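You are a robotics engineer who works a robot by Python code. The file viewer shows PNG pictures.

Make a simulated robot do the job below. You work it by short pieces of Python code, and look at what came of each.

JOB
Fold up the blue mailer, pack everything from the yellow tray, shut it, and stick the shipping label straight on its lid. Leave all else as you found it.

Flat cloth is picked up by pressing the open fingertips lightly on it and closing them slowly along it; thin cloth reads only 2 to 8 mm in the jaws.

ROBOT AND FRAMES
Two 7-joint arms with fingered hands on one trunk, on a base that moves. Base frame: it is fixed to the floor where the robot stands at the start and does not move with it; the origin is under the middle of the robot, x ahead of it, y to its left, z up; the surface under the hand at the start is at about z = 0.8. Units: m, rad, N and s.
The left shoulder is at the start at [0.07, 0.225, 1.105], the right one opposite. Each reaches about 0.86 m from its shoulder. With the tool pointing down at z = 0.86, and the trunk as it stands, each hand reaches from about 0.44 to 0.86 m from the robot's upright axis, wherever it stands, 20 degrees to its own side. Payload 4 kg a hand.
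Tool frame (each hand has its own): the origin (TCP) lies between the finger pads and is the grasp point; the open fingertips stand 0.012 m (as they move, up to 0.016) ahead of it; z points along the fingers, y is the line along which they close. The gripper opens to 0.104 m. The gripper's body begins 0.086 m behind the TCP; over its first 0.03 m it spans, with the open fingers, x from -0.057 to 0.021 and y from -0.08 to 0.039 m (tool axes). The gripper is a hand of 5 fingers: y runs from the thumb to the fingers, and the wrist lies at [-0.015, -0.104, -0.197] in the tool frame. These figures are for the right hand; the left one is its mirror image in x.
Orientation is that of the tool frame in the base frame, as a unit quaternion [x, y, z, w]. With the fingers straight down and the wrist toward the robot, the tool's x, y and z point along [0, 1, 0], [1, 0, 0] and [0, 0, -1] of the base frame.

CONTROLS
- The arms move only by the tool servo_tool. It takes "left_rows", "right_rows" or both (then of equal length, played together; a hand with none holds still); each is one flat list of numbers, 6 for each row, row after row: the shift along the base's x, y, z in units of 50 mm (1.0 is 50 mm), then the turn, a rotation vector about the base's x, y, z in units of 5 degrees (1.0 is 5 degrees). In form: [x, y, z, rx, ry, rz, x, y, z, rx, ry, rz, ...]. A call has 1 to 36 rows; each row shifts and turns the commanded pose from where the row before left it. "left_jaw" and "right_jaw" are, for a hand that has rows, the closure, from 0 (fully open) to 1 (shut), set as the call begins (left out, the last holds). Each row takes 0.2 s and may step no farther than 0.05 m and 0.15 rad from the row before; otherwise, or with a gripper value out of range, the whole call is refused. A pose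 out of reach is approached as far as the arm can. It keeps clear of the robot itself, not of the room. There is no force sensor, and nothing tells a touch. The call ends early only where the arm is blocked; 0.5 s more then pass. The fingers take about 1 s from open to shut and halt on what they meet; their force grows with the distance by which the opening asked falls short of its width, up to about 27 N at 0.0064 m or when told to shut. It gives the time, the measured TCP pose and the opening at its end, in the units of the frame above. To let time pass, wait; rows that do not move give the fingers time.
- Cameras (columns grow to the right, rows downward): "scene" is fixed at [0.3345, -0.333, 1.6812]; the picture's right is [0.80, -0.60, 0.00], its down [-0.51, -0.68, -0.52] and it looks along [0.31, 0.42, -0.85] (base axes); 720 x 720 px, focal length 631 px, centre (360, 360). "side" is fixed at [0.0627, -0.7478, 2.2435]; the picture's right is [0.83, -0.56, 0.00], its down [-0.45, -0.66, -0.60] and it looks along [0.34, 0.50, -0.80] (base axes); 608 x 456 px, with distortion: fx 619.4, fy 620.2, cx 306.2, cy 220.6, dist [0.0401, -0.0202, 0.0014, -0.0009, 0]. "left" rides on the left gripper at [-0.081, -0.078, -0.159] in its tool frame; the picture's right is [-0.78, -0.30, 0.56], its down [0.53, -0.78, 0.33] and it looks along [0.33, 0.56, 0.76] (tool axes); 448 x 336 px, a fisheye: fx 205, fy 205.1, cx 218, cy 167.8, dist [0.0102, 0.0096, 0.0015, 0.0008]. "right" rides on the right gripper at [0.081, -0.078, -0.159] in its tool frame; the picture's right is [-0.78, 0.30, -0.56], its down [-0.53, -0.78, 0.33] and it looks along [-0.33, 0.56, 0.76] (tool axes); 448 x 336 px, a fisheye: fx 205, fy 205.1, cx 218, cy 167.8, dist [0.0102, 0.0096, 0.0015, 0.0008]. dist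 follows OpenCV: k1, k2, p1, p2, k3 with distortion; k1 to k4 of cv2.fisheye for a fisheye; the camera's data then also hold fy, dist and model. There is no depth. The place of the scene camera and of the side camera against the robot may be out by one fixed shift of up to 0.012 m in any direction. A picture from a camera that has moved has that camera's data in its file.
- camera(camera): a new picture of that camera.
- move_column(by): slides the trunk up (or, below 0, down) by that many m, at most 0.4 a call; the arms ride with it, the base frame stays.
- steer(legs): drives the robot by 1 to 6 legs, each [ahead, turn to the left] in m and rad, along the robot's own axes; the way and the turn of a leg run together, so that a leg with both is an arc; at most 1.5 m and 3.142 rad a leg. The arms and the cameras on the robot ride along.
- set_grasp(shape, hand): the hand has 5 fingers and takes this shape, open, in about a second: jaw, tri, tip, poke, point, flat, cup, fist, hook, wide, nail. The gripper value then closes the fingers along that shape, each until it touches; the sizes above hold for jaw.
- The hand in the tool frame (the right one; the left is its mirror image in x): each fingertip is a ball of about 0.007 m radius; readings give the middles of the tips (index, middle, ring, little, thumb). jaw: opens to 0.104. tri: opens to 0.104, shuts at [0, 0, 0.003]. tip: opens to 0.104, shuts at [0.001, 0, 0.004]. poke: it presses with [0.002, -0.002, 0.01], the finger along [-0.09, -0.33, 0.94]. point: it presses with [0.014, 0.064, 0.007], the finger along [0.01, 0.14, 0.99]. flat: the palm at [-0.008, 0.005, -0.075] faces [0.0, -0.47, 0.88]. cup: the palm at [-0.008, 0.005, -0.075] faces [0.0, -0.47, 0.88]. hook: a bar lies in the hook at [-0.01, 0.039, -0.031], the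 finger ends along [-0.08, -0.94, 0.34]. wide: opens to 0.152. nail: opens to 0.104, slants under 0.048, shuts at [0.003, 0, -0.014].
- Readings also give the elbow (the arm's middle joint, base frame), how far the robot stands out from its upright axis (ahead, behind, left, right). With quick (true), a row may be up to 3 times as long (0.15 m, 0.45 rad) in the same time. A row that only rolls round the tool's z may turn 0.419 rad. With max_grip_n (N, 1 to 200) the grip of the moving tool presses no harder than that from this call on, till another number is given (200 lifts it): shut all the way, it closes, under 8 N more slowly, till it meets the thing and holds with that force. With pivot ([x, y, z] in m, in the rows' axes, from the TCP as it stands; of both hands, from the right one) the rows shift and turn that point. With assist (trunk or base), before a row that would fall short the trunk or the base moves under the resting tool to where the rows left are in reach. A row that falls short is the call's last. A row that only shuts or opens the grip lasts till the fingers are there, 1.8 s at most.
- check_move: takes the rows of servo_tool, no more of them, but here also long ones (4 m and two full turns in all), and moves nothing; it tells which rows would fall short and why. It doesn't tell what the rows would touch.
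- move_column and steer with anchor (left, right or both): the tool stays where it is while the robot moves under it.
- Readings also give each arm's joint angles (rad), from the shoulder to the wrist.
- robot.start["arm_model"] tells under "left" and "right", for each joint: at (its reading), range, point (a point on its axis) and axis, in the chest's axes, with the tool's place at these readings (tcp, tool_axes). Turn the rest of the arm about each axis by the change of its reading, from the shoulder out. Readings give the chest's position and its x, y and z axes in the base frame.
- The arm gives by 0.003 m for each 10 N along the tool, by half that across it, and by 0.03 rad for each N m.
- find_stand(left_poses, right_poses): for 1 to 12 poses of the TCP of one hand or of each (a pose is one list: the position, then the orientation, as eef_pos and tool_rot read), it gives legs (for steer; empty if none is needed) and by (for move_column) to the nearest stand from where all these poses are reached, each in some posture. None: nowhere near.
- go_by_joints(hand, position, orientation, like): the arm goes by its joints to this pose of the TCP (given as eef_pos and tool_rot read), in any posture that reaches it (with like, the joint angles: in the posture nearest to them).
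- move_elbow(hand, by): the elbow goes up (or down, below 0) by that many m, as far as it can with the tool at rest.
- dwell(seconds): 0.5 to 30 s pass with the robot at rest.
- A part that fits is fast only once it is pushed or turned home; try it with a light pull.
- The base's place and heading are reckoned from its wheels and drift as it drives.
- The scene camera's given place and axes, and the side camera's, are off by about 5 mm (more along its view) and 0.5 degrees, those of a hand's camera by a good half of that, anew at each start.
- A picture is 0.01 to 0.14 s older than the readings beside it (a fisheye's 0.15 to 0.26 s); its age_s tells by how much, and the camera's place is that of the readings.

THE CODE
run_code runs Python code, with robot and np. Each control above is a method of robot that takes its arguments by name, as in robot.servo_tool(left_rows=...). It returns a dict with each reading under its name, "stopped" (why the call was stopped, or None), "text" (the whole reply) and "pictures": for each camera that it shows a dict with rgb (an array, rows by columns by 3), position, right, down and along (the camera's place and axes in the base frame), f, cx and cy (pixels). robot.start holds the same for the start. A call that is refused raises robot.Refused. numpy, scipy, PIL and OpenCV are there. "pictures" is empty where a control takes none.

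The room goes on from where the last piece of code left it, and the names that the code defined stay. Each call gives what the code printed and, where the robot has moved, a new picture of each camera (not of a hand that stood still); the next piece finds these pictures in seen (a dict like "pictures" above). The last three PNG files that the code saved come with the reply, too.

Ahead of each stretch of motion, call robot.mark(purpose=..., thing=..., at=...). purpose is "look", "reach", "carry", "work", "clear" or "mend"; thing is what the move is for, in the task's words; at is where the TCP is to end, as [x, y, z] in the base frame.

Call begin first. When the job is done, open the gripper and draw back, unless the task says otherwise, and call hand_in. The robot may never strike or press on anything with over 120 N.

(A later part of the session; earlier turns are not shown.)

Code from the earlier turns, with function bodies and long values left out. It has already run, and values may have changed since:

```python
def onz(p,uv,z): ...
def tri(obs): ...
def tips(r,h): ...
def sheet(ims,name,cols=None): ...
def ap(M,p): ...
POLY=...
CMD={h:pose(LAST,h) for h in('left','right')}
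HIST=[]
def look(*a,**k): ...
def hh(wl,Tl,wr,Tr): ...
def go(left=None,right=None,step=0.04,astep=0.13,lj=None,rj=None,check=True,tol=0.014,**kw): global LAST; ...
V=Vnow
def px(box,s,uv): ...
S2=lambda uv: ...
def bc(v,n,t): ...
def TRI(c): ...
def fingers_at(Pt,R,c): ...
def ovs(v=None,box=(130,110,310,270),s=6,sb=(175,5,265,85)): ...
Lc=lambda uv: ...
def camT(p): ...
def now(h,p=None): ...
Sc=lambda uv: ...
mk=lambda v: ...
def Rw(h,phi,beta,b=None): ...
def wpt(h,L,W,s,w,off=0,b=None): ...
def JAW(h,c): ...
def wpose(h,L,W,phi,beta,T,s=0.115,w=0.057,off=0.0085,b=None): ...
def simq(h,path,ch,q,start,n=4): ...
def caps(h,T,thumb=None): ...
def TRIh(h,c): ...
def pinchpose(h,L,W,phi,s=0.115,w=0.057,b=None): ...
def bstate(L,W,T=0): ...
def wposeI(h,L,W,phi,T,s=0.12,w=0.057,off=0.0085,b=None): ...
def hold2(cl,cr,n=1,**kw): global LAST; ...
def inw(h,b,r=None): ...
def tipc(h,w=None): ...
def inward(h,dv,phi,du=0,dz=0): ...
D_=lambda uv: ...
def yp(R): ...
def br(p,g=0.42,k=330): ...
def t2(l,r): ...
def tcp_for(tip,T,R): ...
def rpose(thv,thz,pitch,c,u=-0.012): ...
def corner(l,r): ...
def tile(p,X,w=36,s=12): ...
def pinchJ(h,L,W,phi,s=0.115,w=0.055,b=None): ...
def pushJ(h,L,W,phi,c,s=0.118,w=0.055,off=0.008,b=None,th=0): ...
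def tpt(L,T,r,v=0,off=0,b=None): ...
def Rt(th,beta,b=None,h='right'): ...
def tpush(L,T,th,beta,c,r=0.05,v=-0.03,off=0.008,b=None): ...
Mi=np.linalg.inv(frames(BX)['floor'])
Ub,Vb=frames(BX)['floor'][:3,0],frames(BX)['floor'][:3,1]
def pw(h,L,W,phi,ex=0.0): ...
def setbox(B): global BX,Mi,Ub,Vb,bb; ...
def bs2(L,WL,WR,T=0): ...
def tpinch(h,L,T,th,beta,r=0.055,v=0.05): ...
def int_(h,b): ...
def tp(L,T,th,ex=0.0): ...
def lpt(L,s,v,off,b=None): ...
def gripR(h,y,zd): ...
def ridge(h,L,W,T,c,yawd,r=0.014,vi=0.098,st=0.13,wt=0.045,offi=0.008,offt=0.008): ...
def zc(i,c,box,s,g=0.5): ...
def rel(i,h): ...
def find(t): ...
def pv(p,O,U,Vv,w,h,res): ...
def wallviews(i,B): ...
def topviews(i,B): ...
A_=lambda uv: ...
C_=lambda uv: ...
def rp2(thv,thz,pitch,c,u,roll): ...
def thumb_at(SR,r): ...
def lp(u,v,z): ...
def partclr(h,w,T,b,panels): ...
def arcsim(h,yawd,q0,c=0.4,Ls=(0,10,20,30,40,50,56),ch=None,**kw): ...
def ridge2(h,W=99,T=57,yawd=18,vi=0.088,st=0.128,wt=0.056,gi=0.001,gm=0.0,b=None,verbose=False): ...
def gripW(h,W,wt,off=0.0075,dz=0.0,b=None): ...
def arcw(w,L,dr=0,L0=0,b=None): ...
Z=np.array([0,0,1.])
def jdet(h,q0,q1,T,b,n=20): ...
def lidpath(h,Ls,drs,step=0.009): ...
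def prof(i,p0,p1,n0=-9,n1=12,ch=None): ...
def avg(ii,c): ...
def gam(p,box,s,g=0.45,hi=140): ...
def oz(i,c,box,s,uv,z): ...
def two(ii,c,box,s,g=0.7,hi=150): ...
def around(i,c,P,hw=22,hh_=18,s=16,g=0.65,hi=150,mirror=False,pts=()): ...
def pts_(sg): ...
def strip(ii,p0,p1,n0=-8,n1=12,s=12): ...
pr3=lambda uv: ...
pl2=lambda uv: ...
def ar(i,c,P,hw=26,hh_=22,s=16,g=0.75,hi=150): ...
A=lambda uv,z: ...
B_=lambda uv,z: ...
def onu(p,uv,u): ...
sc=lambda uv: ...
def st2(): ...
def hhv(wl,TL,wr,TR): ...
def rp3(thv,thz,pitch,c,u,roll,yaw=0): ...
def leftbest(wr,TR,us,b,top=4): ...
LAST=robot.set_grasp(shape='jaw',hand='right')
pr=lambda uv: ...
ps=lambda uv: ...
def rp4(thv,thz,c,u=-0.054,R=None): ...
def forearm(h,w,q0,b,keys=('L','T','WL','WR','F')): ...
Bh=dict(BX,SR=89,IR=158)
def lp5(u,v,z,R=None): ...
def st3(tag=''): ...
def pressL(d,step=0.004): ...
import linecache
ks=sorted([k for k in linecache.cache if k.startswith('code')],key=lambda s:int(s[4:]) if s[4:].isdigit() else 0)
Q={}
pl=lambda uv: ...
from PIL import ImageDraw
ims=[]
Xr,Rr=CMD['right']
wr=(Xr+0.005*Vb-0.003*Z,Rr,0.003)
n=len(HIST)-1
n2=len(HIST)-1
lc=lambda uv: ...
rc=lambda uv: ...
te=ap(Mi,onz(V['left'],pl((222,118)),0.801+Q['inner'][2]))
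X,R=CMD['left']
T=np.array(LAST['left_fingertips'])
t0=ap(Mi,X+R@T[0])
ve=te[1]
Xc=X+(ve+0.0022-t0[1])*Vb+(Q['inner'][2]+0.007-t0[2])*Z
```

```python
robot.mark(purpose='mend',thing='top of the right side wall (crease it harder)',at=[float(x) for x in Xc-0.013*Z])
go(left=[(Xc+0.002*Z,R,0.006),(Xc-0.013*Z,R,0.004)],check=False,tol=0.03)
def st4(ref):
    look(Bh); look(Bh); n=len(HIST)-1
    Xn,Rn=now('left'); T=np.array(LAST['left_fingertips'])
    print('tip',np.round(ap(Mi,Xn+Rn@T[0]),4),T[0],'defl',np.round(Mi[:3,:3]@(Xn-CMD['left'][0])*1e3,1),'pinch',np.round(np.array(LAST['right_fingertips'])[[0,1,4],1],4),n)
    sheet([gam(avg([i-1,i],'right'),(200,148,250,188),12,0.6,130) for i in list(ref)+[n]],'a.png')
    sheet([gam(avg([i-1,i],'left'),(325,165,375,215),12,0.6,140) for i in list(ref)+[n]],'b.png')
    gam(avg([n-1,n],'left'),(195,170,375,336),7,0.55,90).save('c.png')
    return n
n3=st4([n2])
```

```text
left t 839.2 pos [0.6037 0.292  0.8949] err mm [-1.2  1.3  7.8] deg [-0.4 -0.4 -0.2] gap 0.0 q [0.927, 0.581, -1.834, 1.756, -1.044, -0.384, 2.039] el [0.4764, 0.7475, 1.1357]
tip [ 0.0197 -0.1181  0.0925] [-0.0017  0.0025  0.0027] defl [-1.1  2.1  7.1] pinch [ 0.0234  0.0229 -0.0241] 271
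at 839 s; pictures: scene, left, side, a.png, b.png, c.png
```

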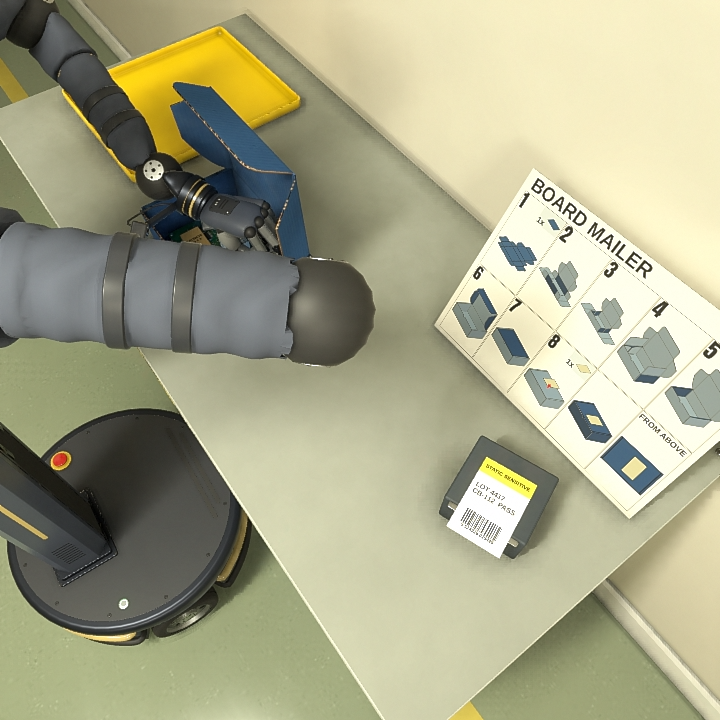

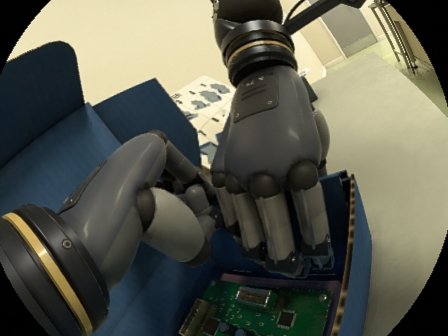

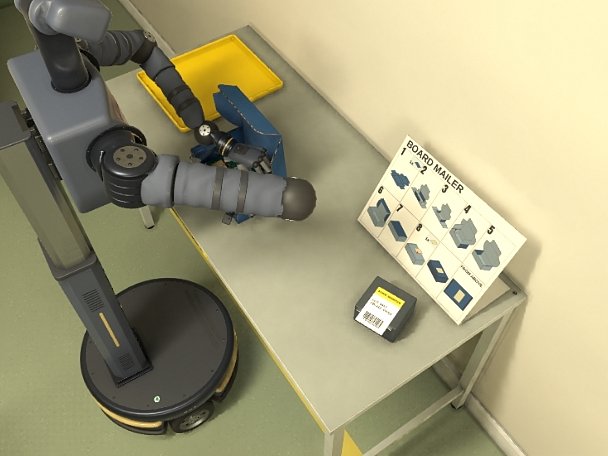

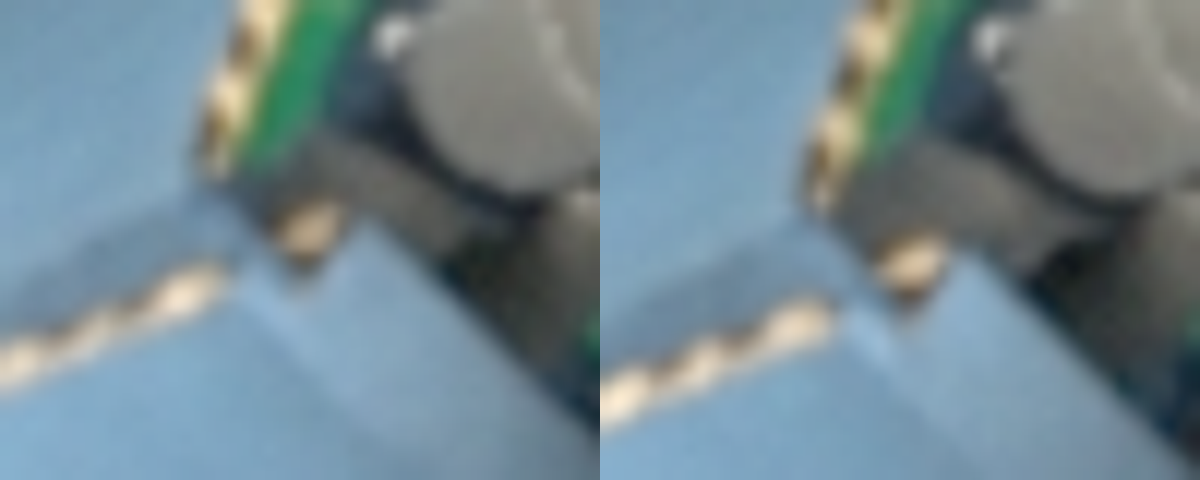

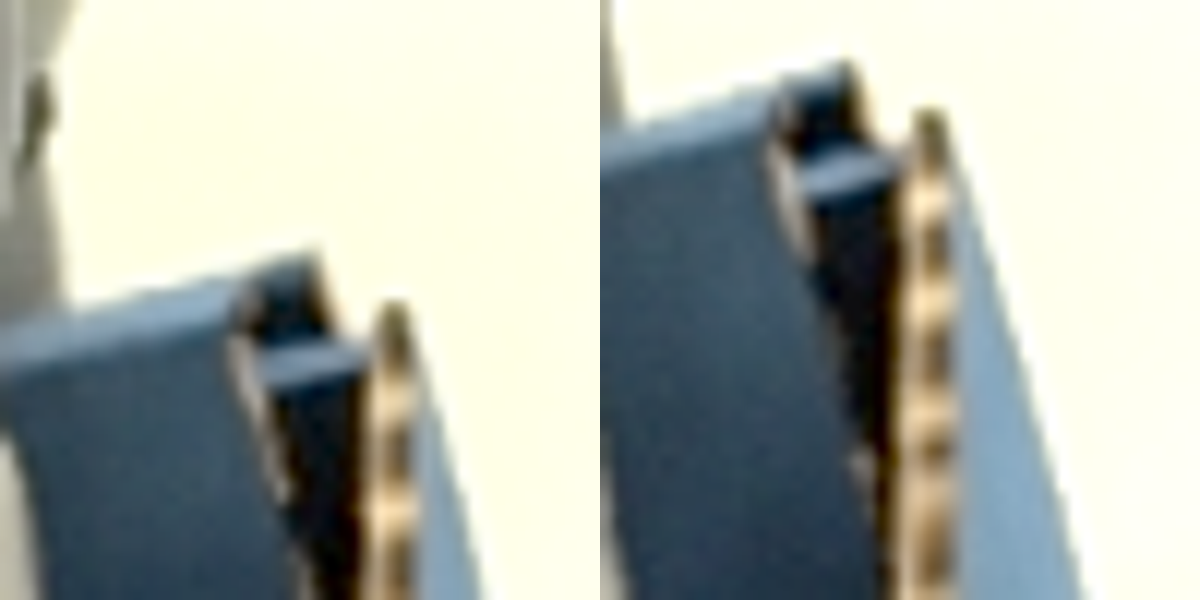

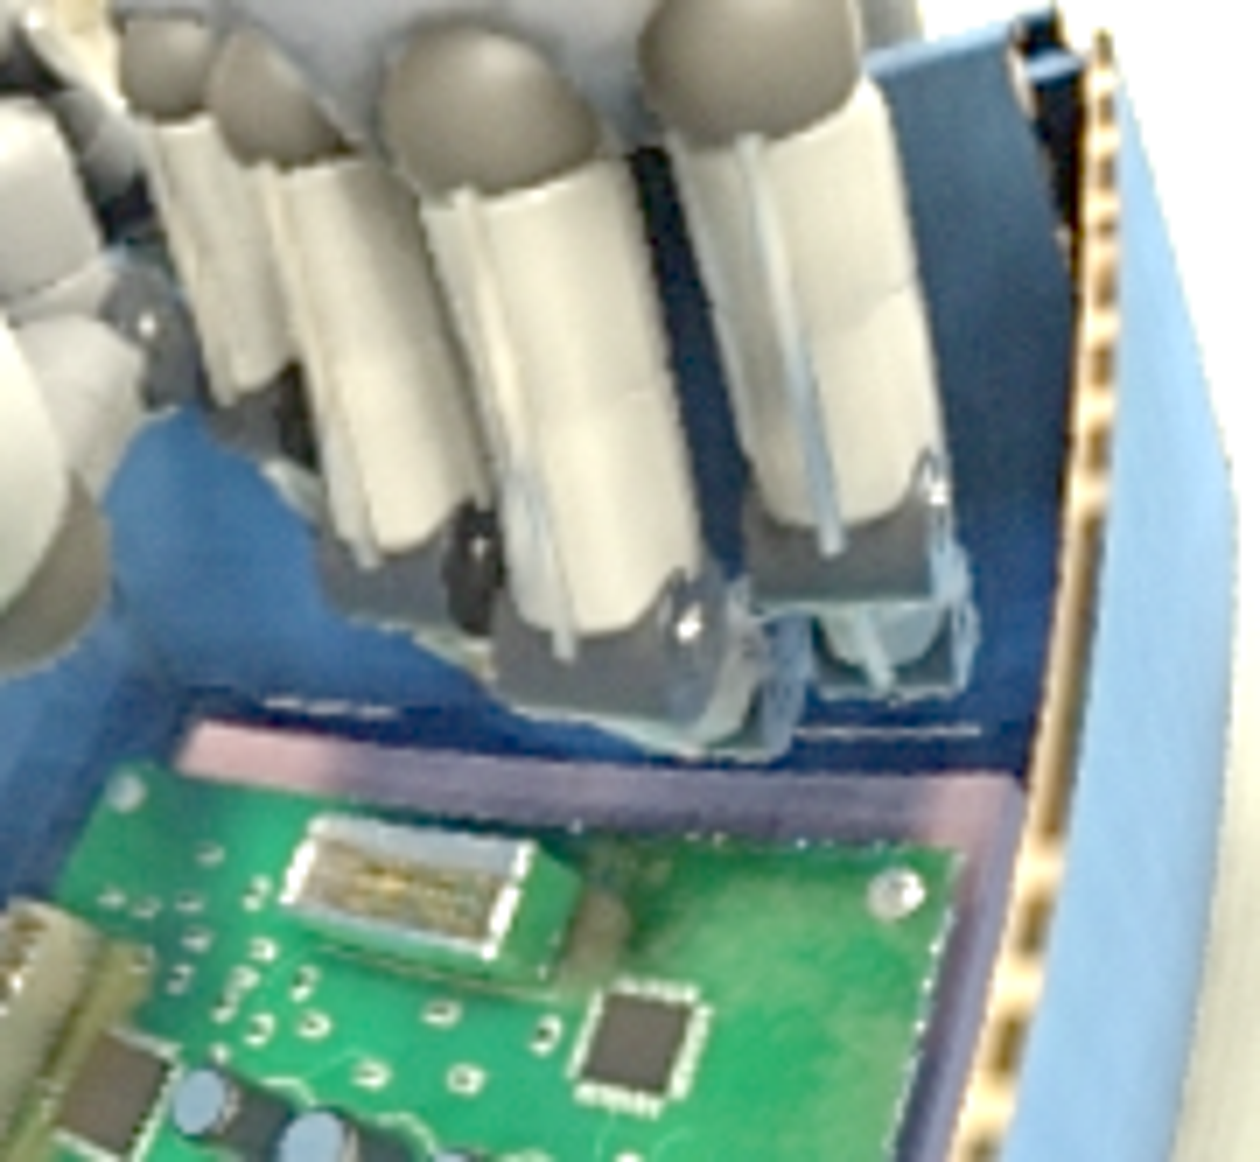

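```python
go(left=[(Xc-0.021*Z+0.0005*Vb,R,0.003)],check=False,tol=0.03)
n4=st4([n2,n3])
print(LAST['right_eef_pos'],CMD['right'][0])
```

```text
left t 840.4 pos [0.6024 0.2911 0.8922] err mm [-2.5 -0.1 13.1] deg [-0.9 -0.9 -0. ] gap 0.0 q [0.901, 0.581, -1.813, 1.744, -1.089, -0.377, 2.061] el [0.4741, 0.747, 1.1285]
tip [ 0.0193 -0.1213  0.0906] [-0.0022  0.0048  0.004 ] defl [-2.2  1.  12.8] pinch [ 0.0234  0.0229 -0.0241] 273
[0.5279, 0.2892, 0.8357] [0.5292 0.2887 0.8351]
at 840 s; pictures: scene, side, a.png, b.png, c.png
```

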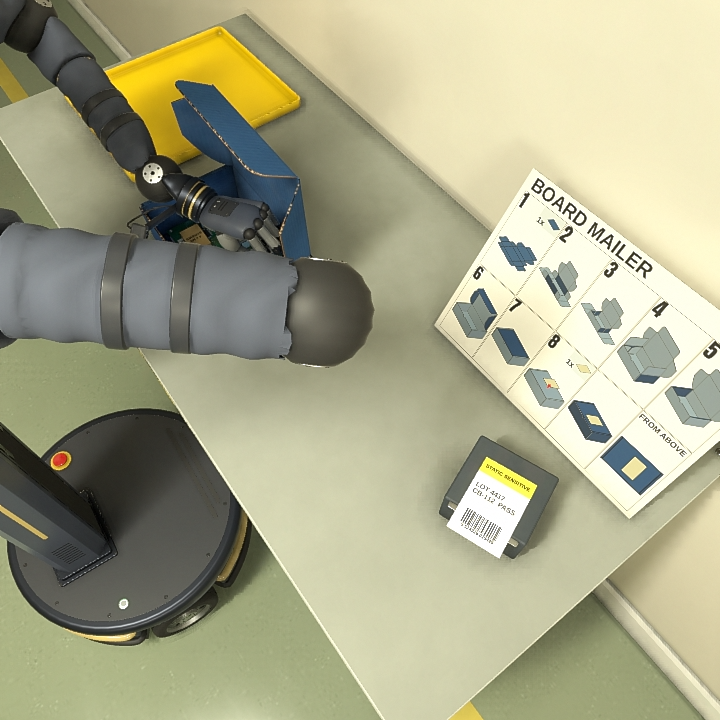

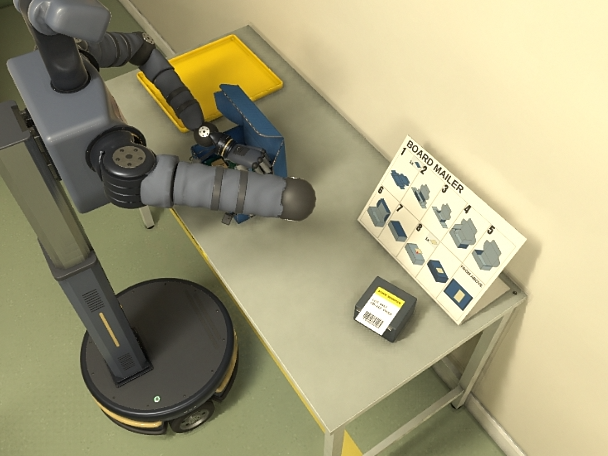

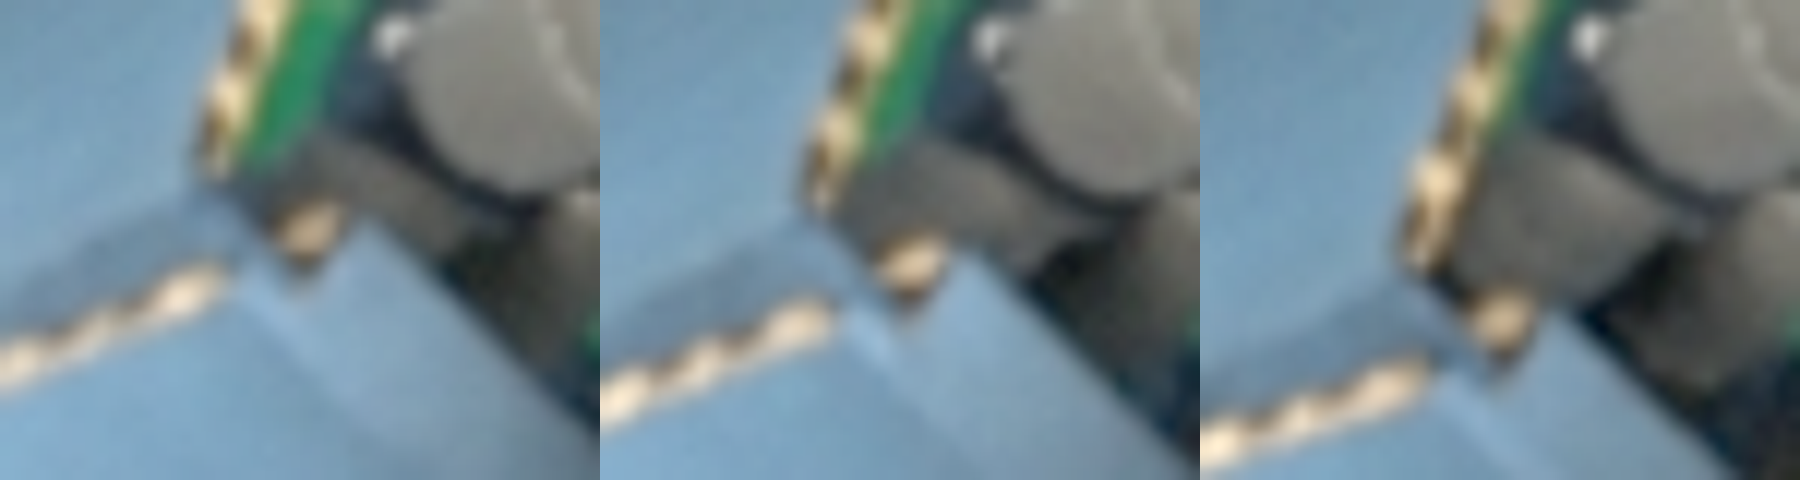

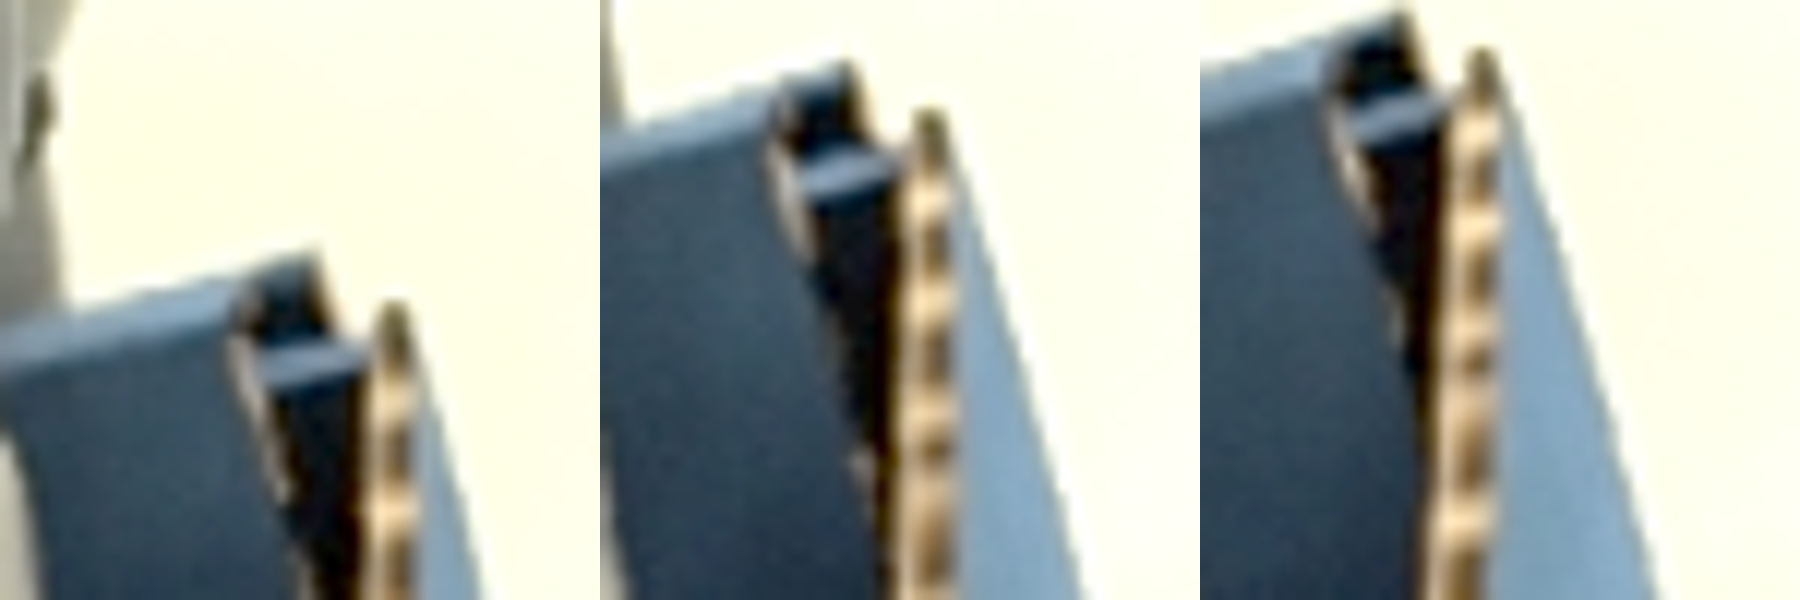

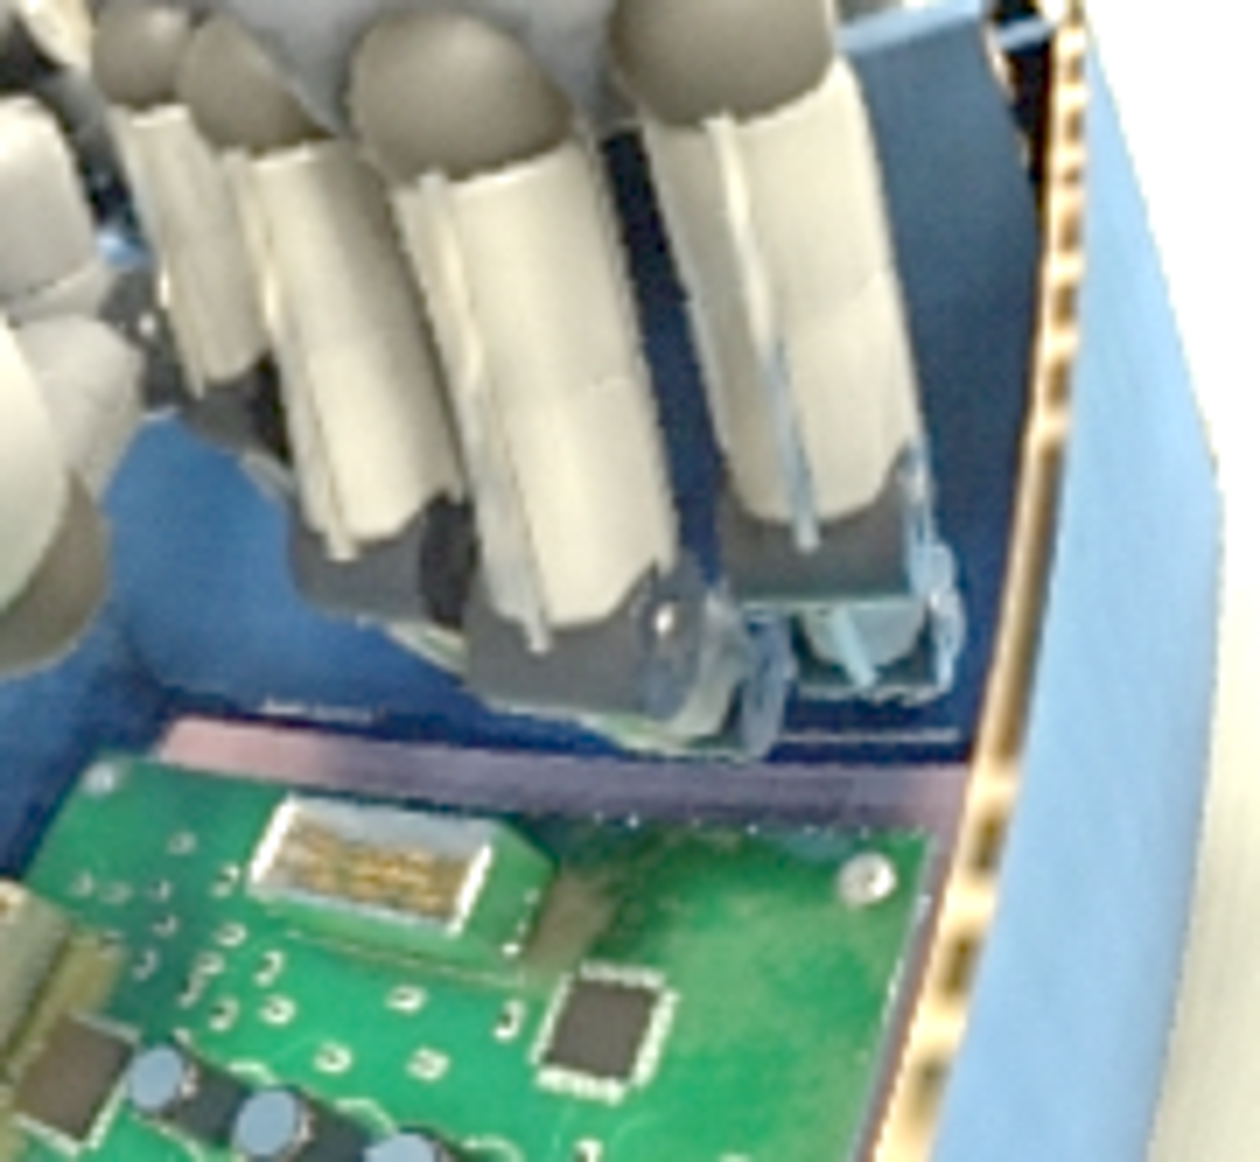

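```python
robot.mark(purpose='mend',thing='top of the right side wall (ease off)',at=[float(x) for x in Xc+0.005*Z])
go(left=[(Xc-0.006*Z,R,0.005),(Xc+0.005*Z,R,0.004)],check=False,tol=0.03)
n5=st4([n2,n4])
print({k:np.round(v,4).tolist() for k,v in POLY.items()})
```

```text
left t 843.1 pos [0.6045 0.2917 0.9043] err mm [-0.4  1.  -0.8] deg [ 0.  -0.2  0.2] gap 0.0 q [0.967, 0.595, -1.855, 1.801, -0.946, -0.4, 1.969] el [0.4859, 0.7506, 1.1451]
tip [ 0.0186 -0.1148  0.1014] [-0.002  -0.0011  0.0029] defl [-0.7  3.   0.3] pinch [ 0.0234  0.0229 -0.0241] 275
{'floor': [[-0.0896, -0.1345], [0.0896, -0.1345], [0.0896, 0.1345], [-0.0896, 0.1345]], 'F': [[0.0, -0.1315], [-0.082, -0.1315], [-0.082, -0.01], [-0.072, 0.0], [-0.082, 0.01], [-0.082, 0.1315], [0.0, 0.1315]], 'B': [[0.0, -0.1315], [0.0833, -0.1315], [0.0833, 0.1315], [0.0, 0.1315]], 'L': [[0.0, -0.123], [0.1764, -0.123], [0.1764, 0.123], [0.0, 0.123]], 'T': [[0.0, -0.1187], [0.062, -0.1187], [0.073, -0.113], [0.077, -0.103], [0.077, 0.103], [0.073, 0.113], [0.062, 0.1187], [0.0, 0.1187]], 'WR': [[0.002, 0.0], [0.009, -0.02], [0.024, -0.039], [0.046, -0.057], [0.075, -0.075], [0.143, -0.075], [0.169, 0.0]], 'EFR': [[-0.003, 0.0], [-0.003, -0.085], [-0.064, -0.085], [-0.076, -0.06], [-0.079, 0.0]], 'EBR': [[0.003, 0.0], [0.003, -0.085], [0.064, -0.085], [0.076, -0.06], [0.079, 0.0]], 'SR': [[-0.0896, 0.0], [-0.0896, -0.0845], [0.0896, -0.0845], [0.0896, 0.0]], 'IR': [[-0.086, 0.0], [-0.0835, -0.082], [0.0835, -0.082], [0.086, 0.0]], 'WL': [[0.002, 0.0], [0.009, 0.02], [0.024, 0.039], [0.046, 0.057], [0.075, 0.075], [0.143, 0.075], [0.169, 0.0]], 'EFL': [[-0.003, 0.0], [-0.003, 0.085], [-0.064, 0.085], [-0.076, 0.06], [-0.079, 0.0]], 'EBL': [[0.003, 0.0], [0.003, 0.085], [0.064, 0.085], [0.076, 0.06], [0.079, 0.0]],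 'SL': [[-0.0896, 0.0], [-0.0896, 0.0845], [0.0896, 0.0845], [0.0896, 0.0]], 'IL': [[-0.086, 0.0], [-0.0835, 0.082], [0.0835, 0.082], [0.086, 0.0]]}
at 843 s; pictures: scene, left, side, a.png, b.png, c.png
```

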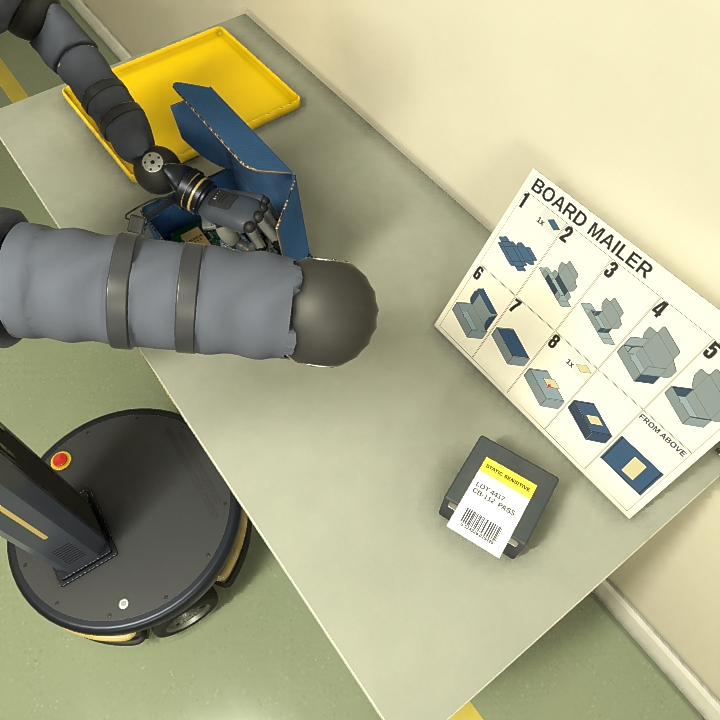

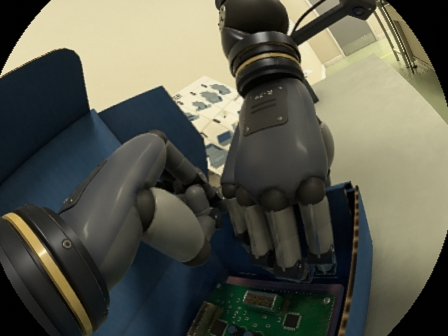

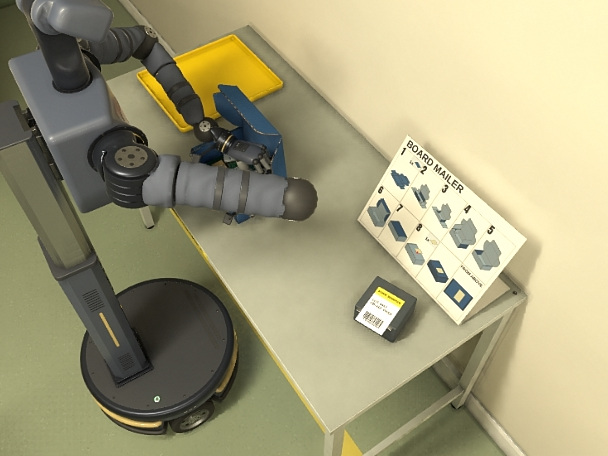

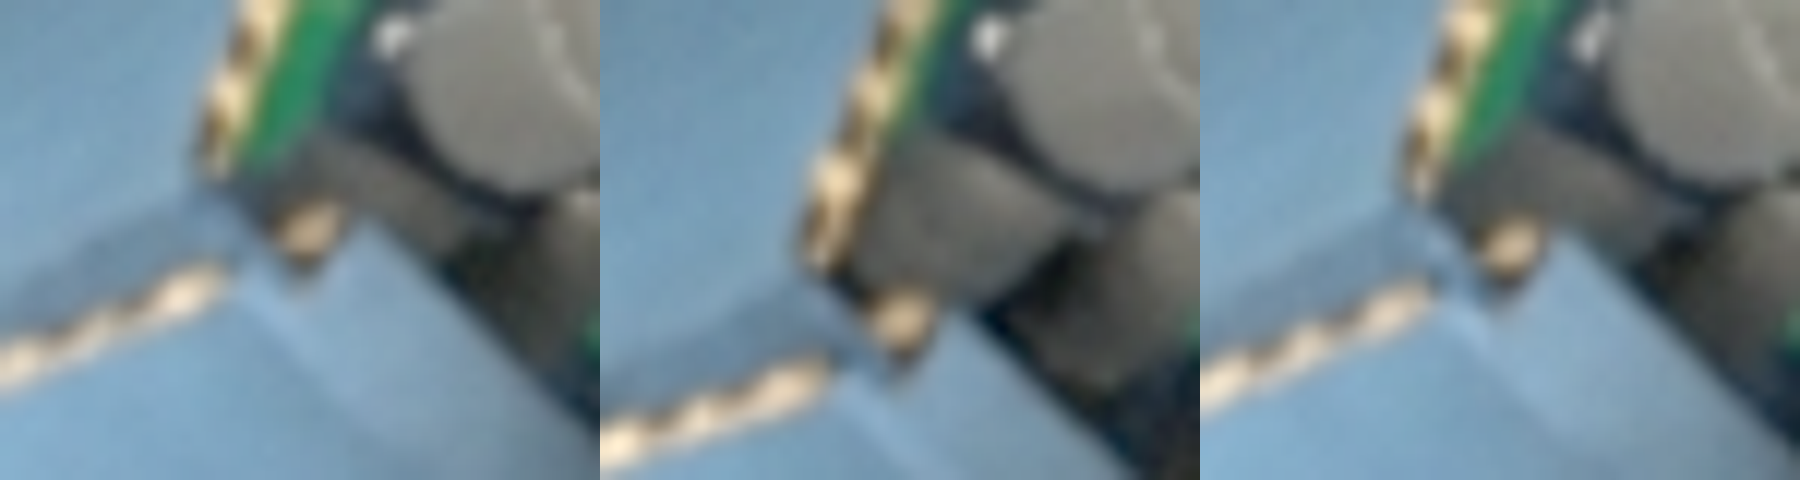

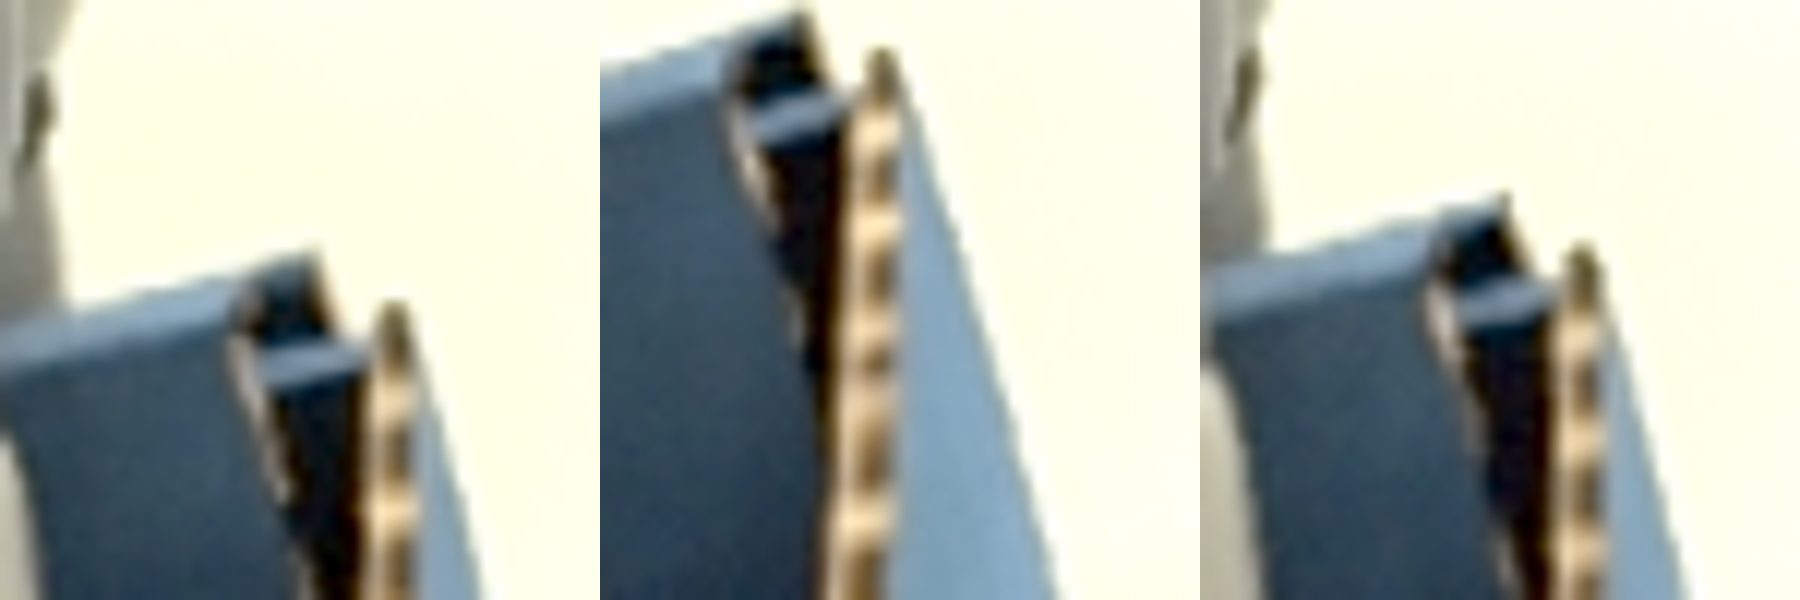

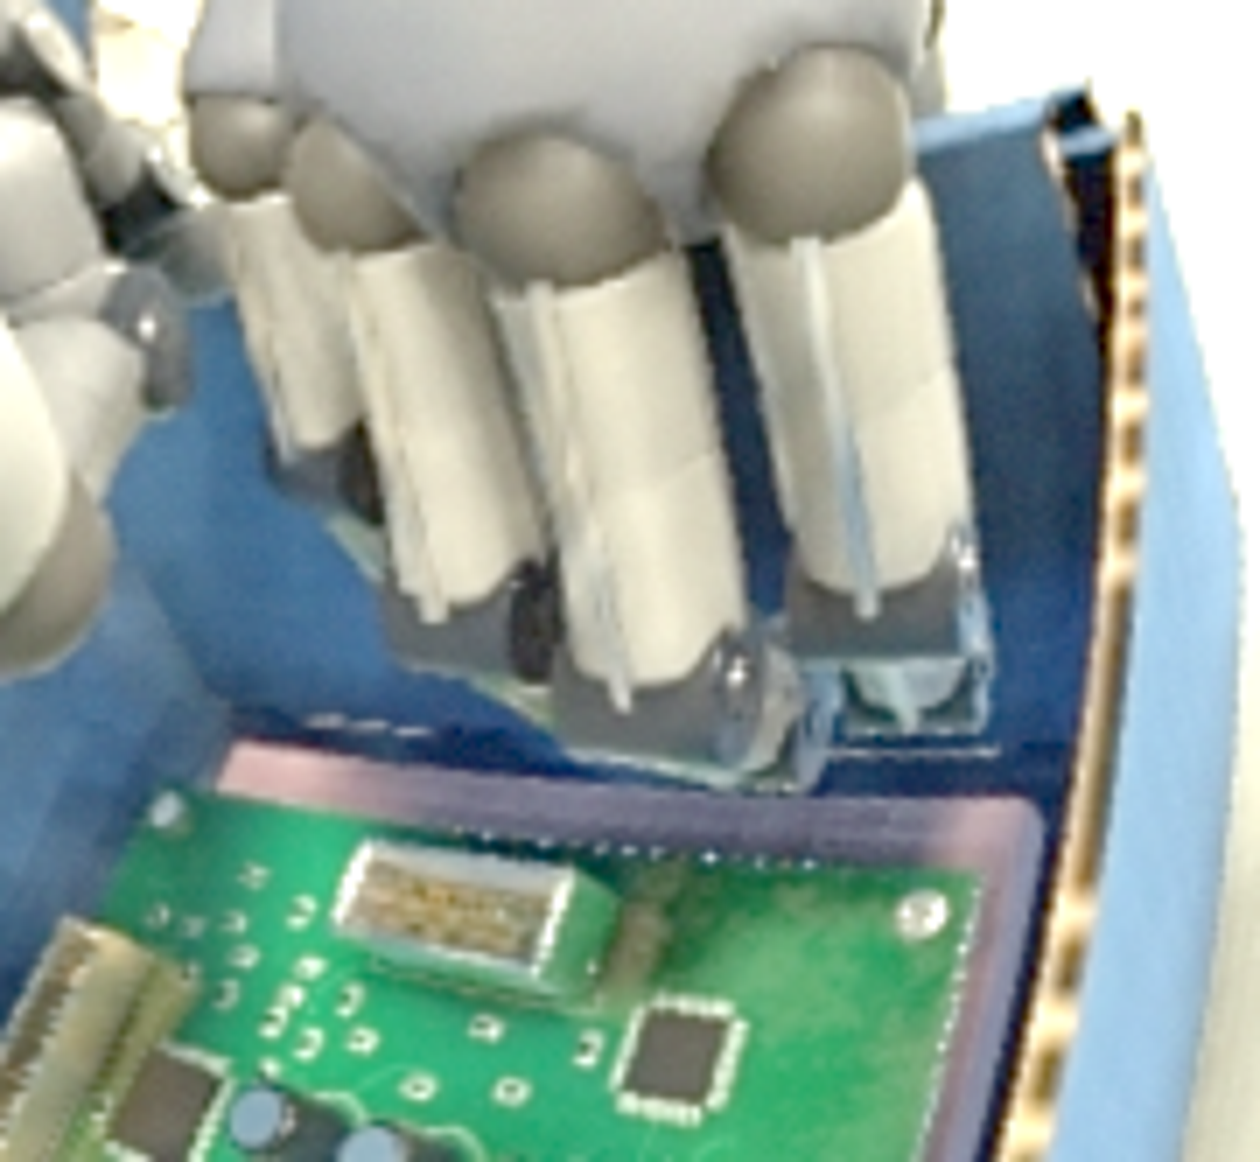

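```python
ims=[]
for i in(153,154,155,157,158,159,160,161,162,163,164,165):
    im=gam(HIST[i][1]['scene'],(100,20,440,360),1.4,0.8,230); ImageDraw.Draw(im).text((3,3),'%d %.0f'%(i,HIST[i][0]['time_s']),fill=(255,0,0)); ims.append(im)
sheet(ims,'a.png',cols=4)
ims=[]
for i in(196,197,200,201,204,206,208,211,234,236,238,240):
    im=gam(HIST[i][1]['scene'],(100,20,440,360),1.4,0.8,230); ImageDraw.Draw(im).text((3,3),'%d %.0f'%(i,HIST[i][0]['time_s']),fill=(255,0,0)); ims.append(im)
sheet(ims,'b.png',cols=4)
```

```text
at 843 s; pictures: a.png, b.png
```

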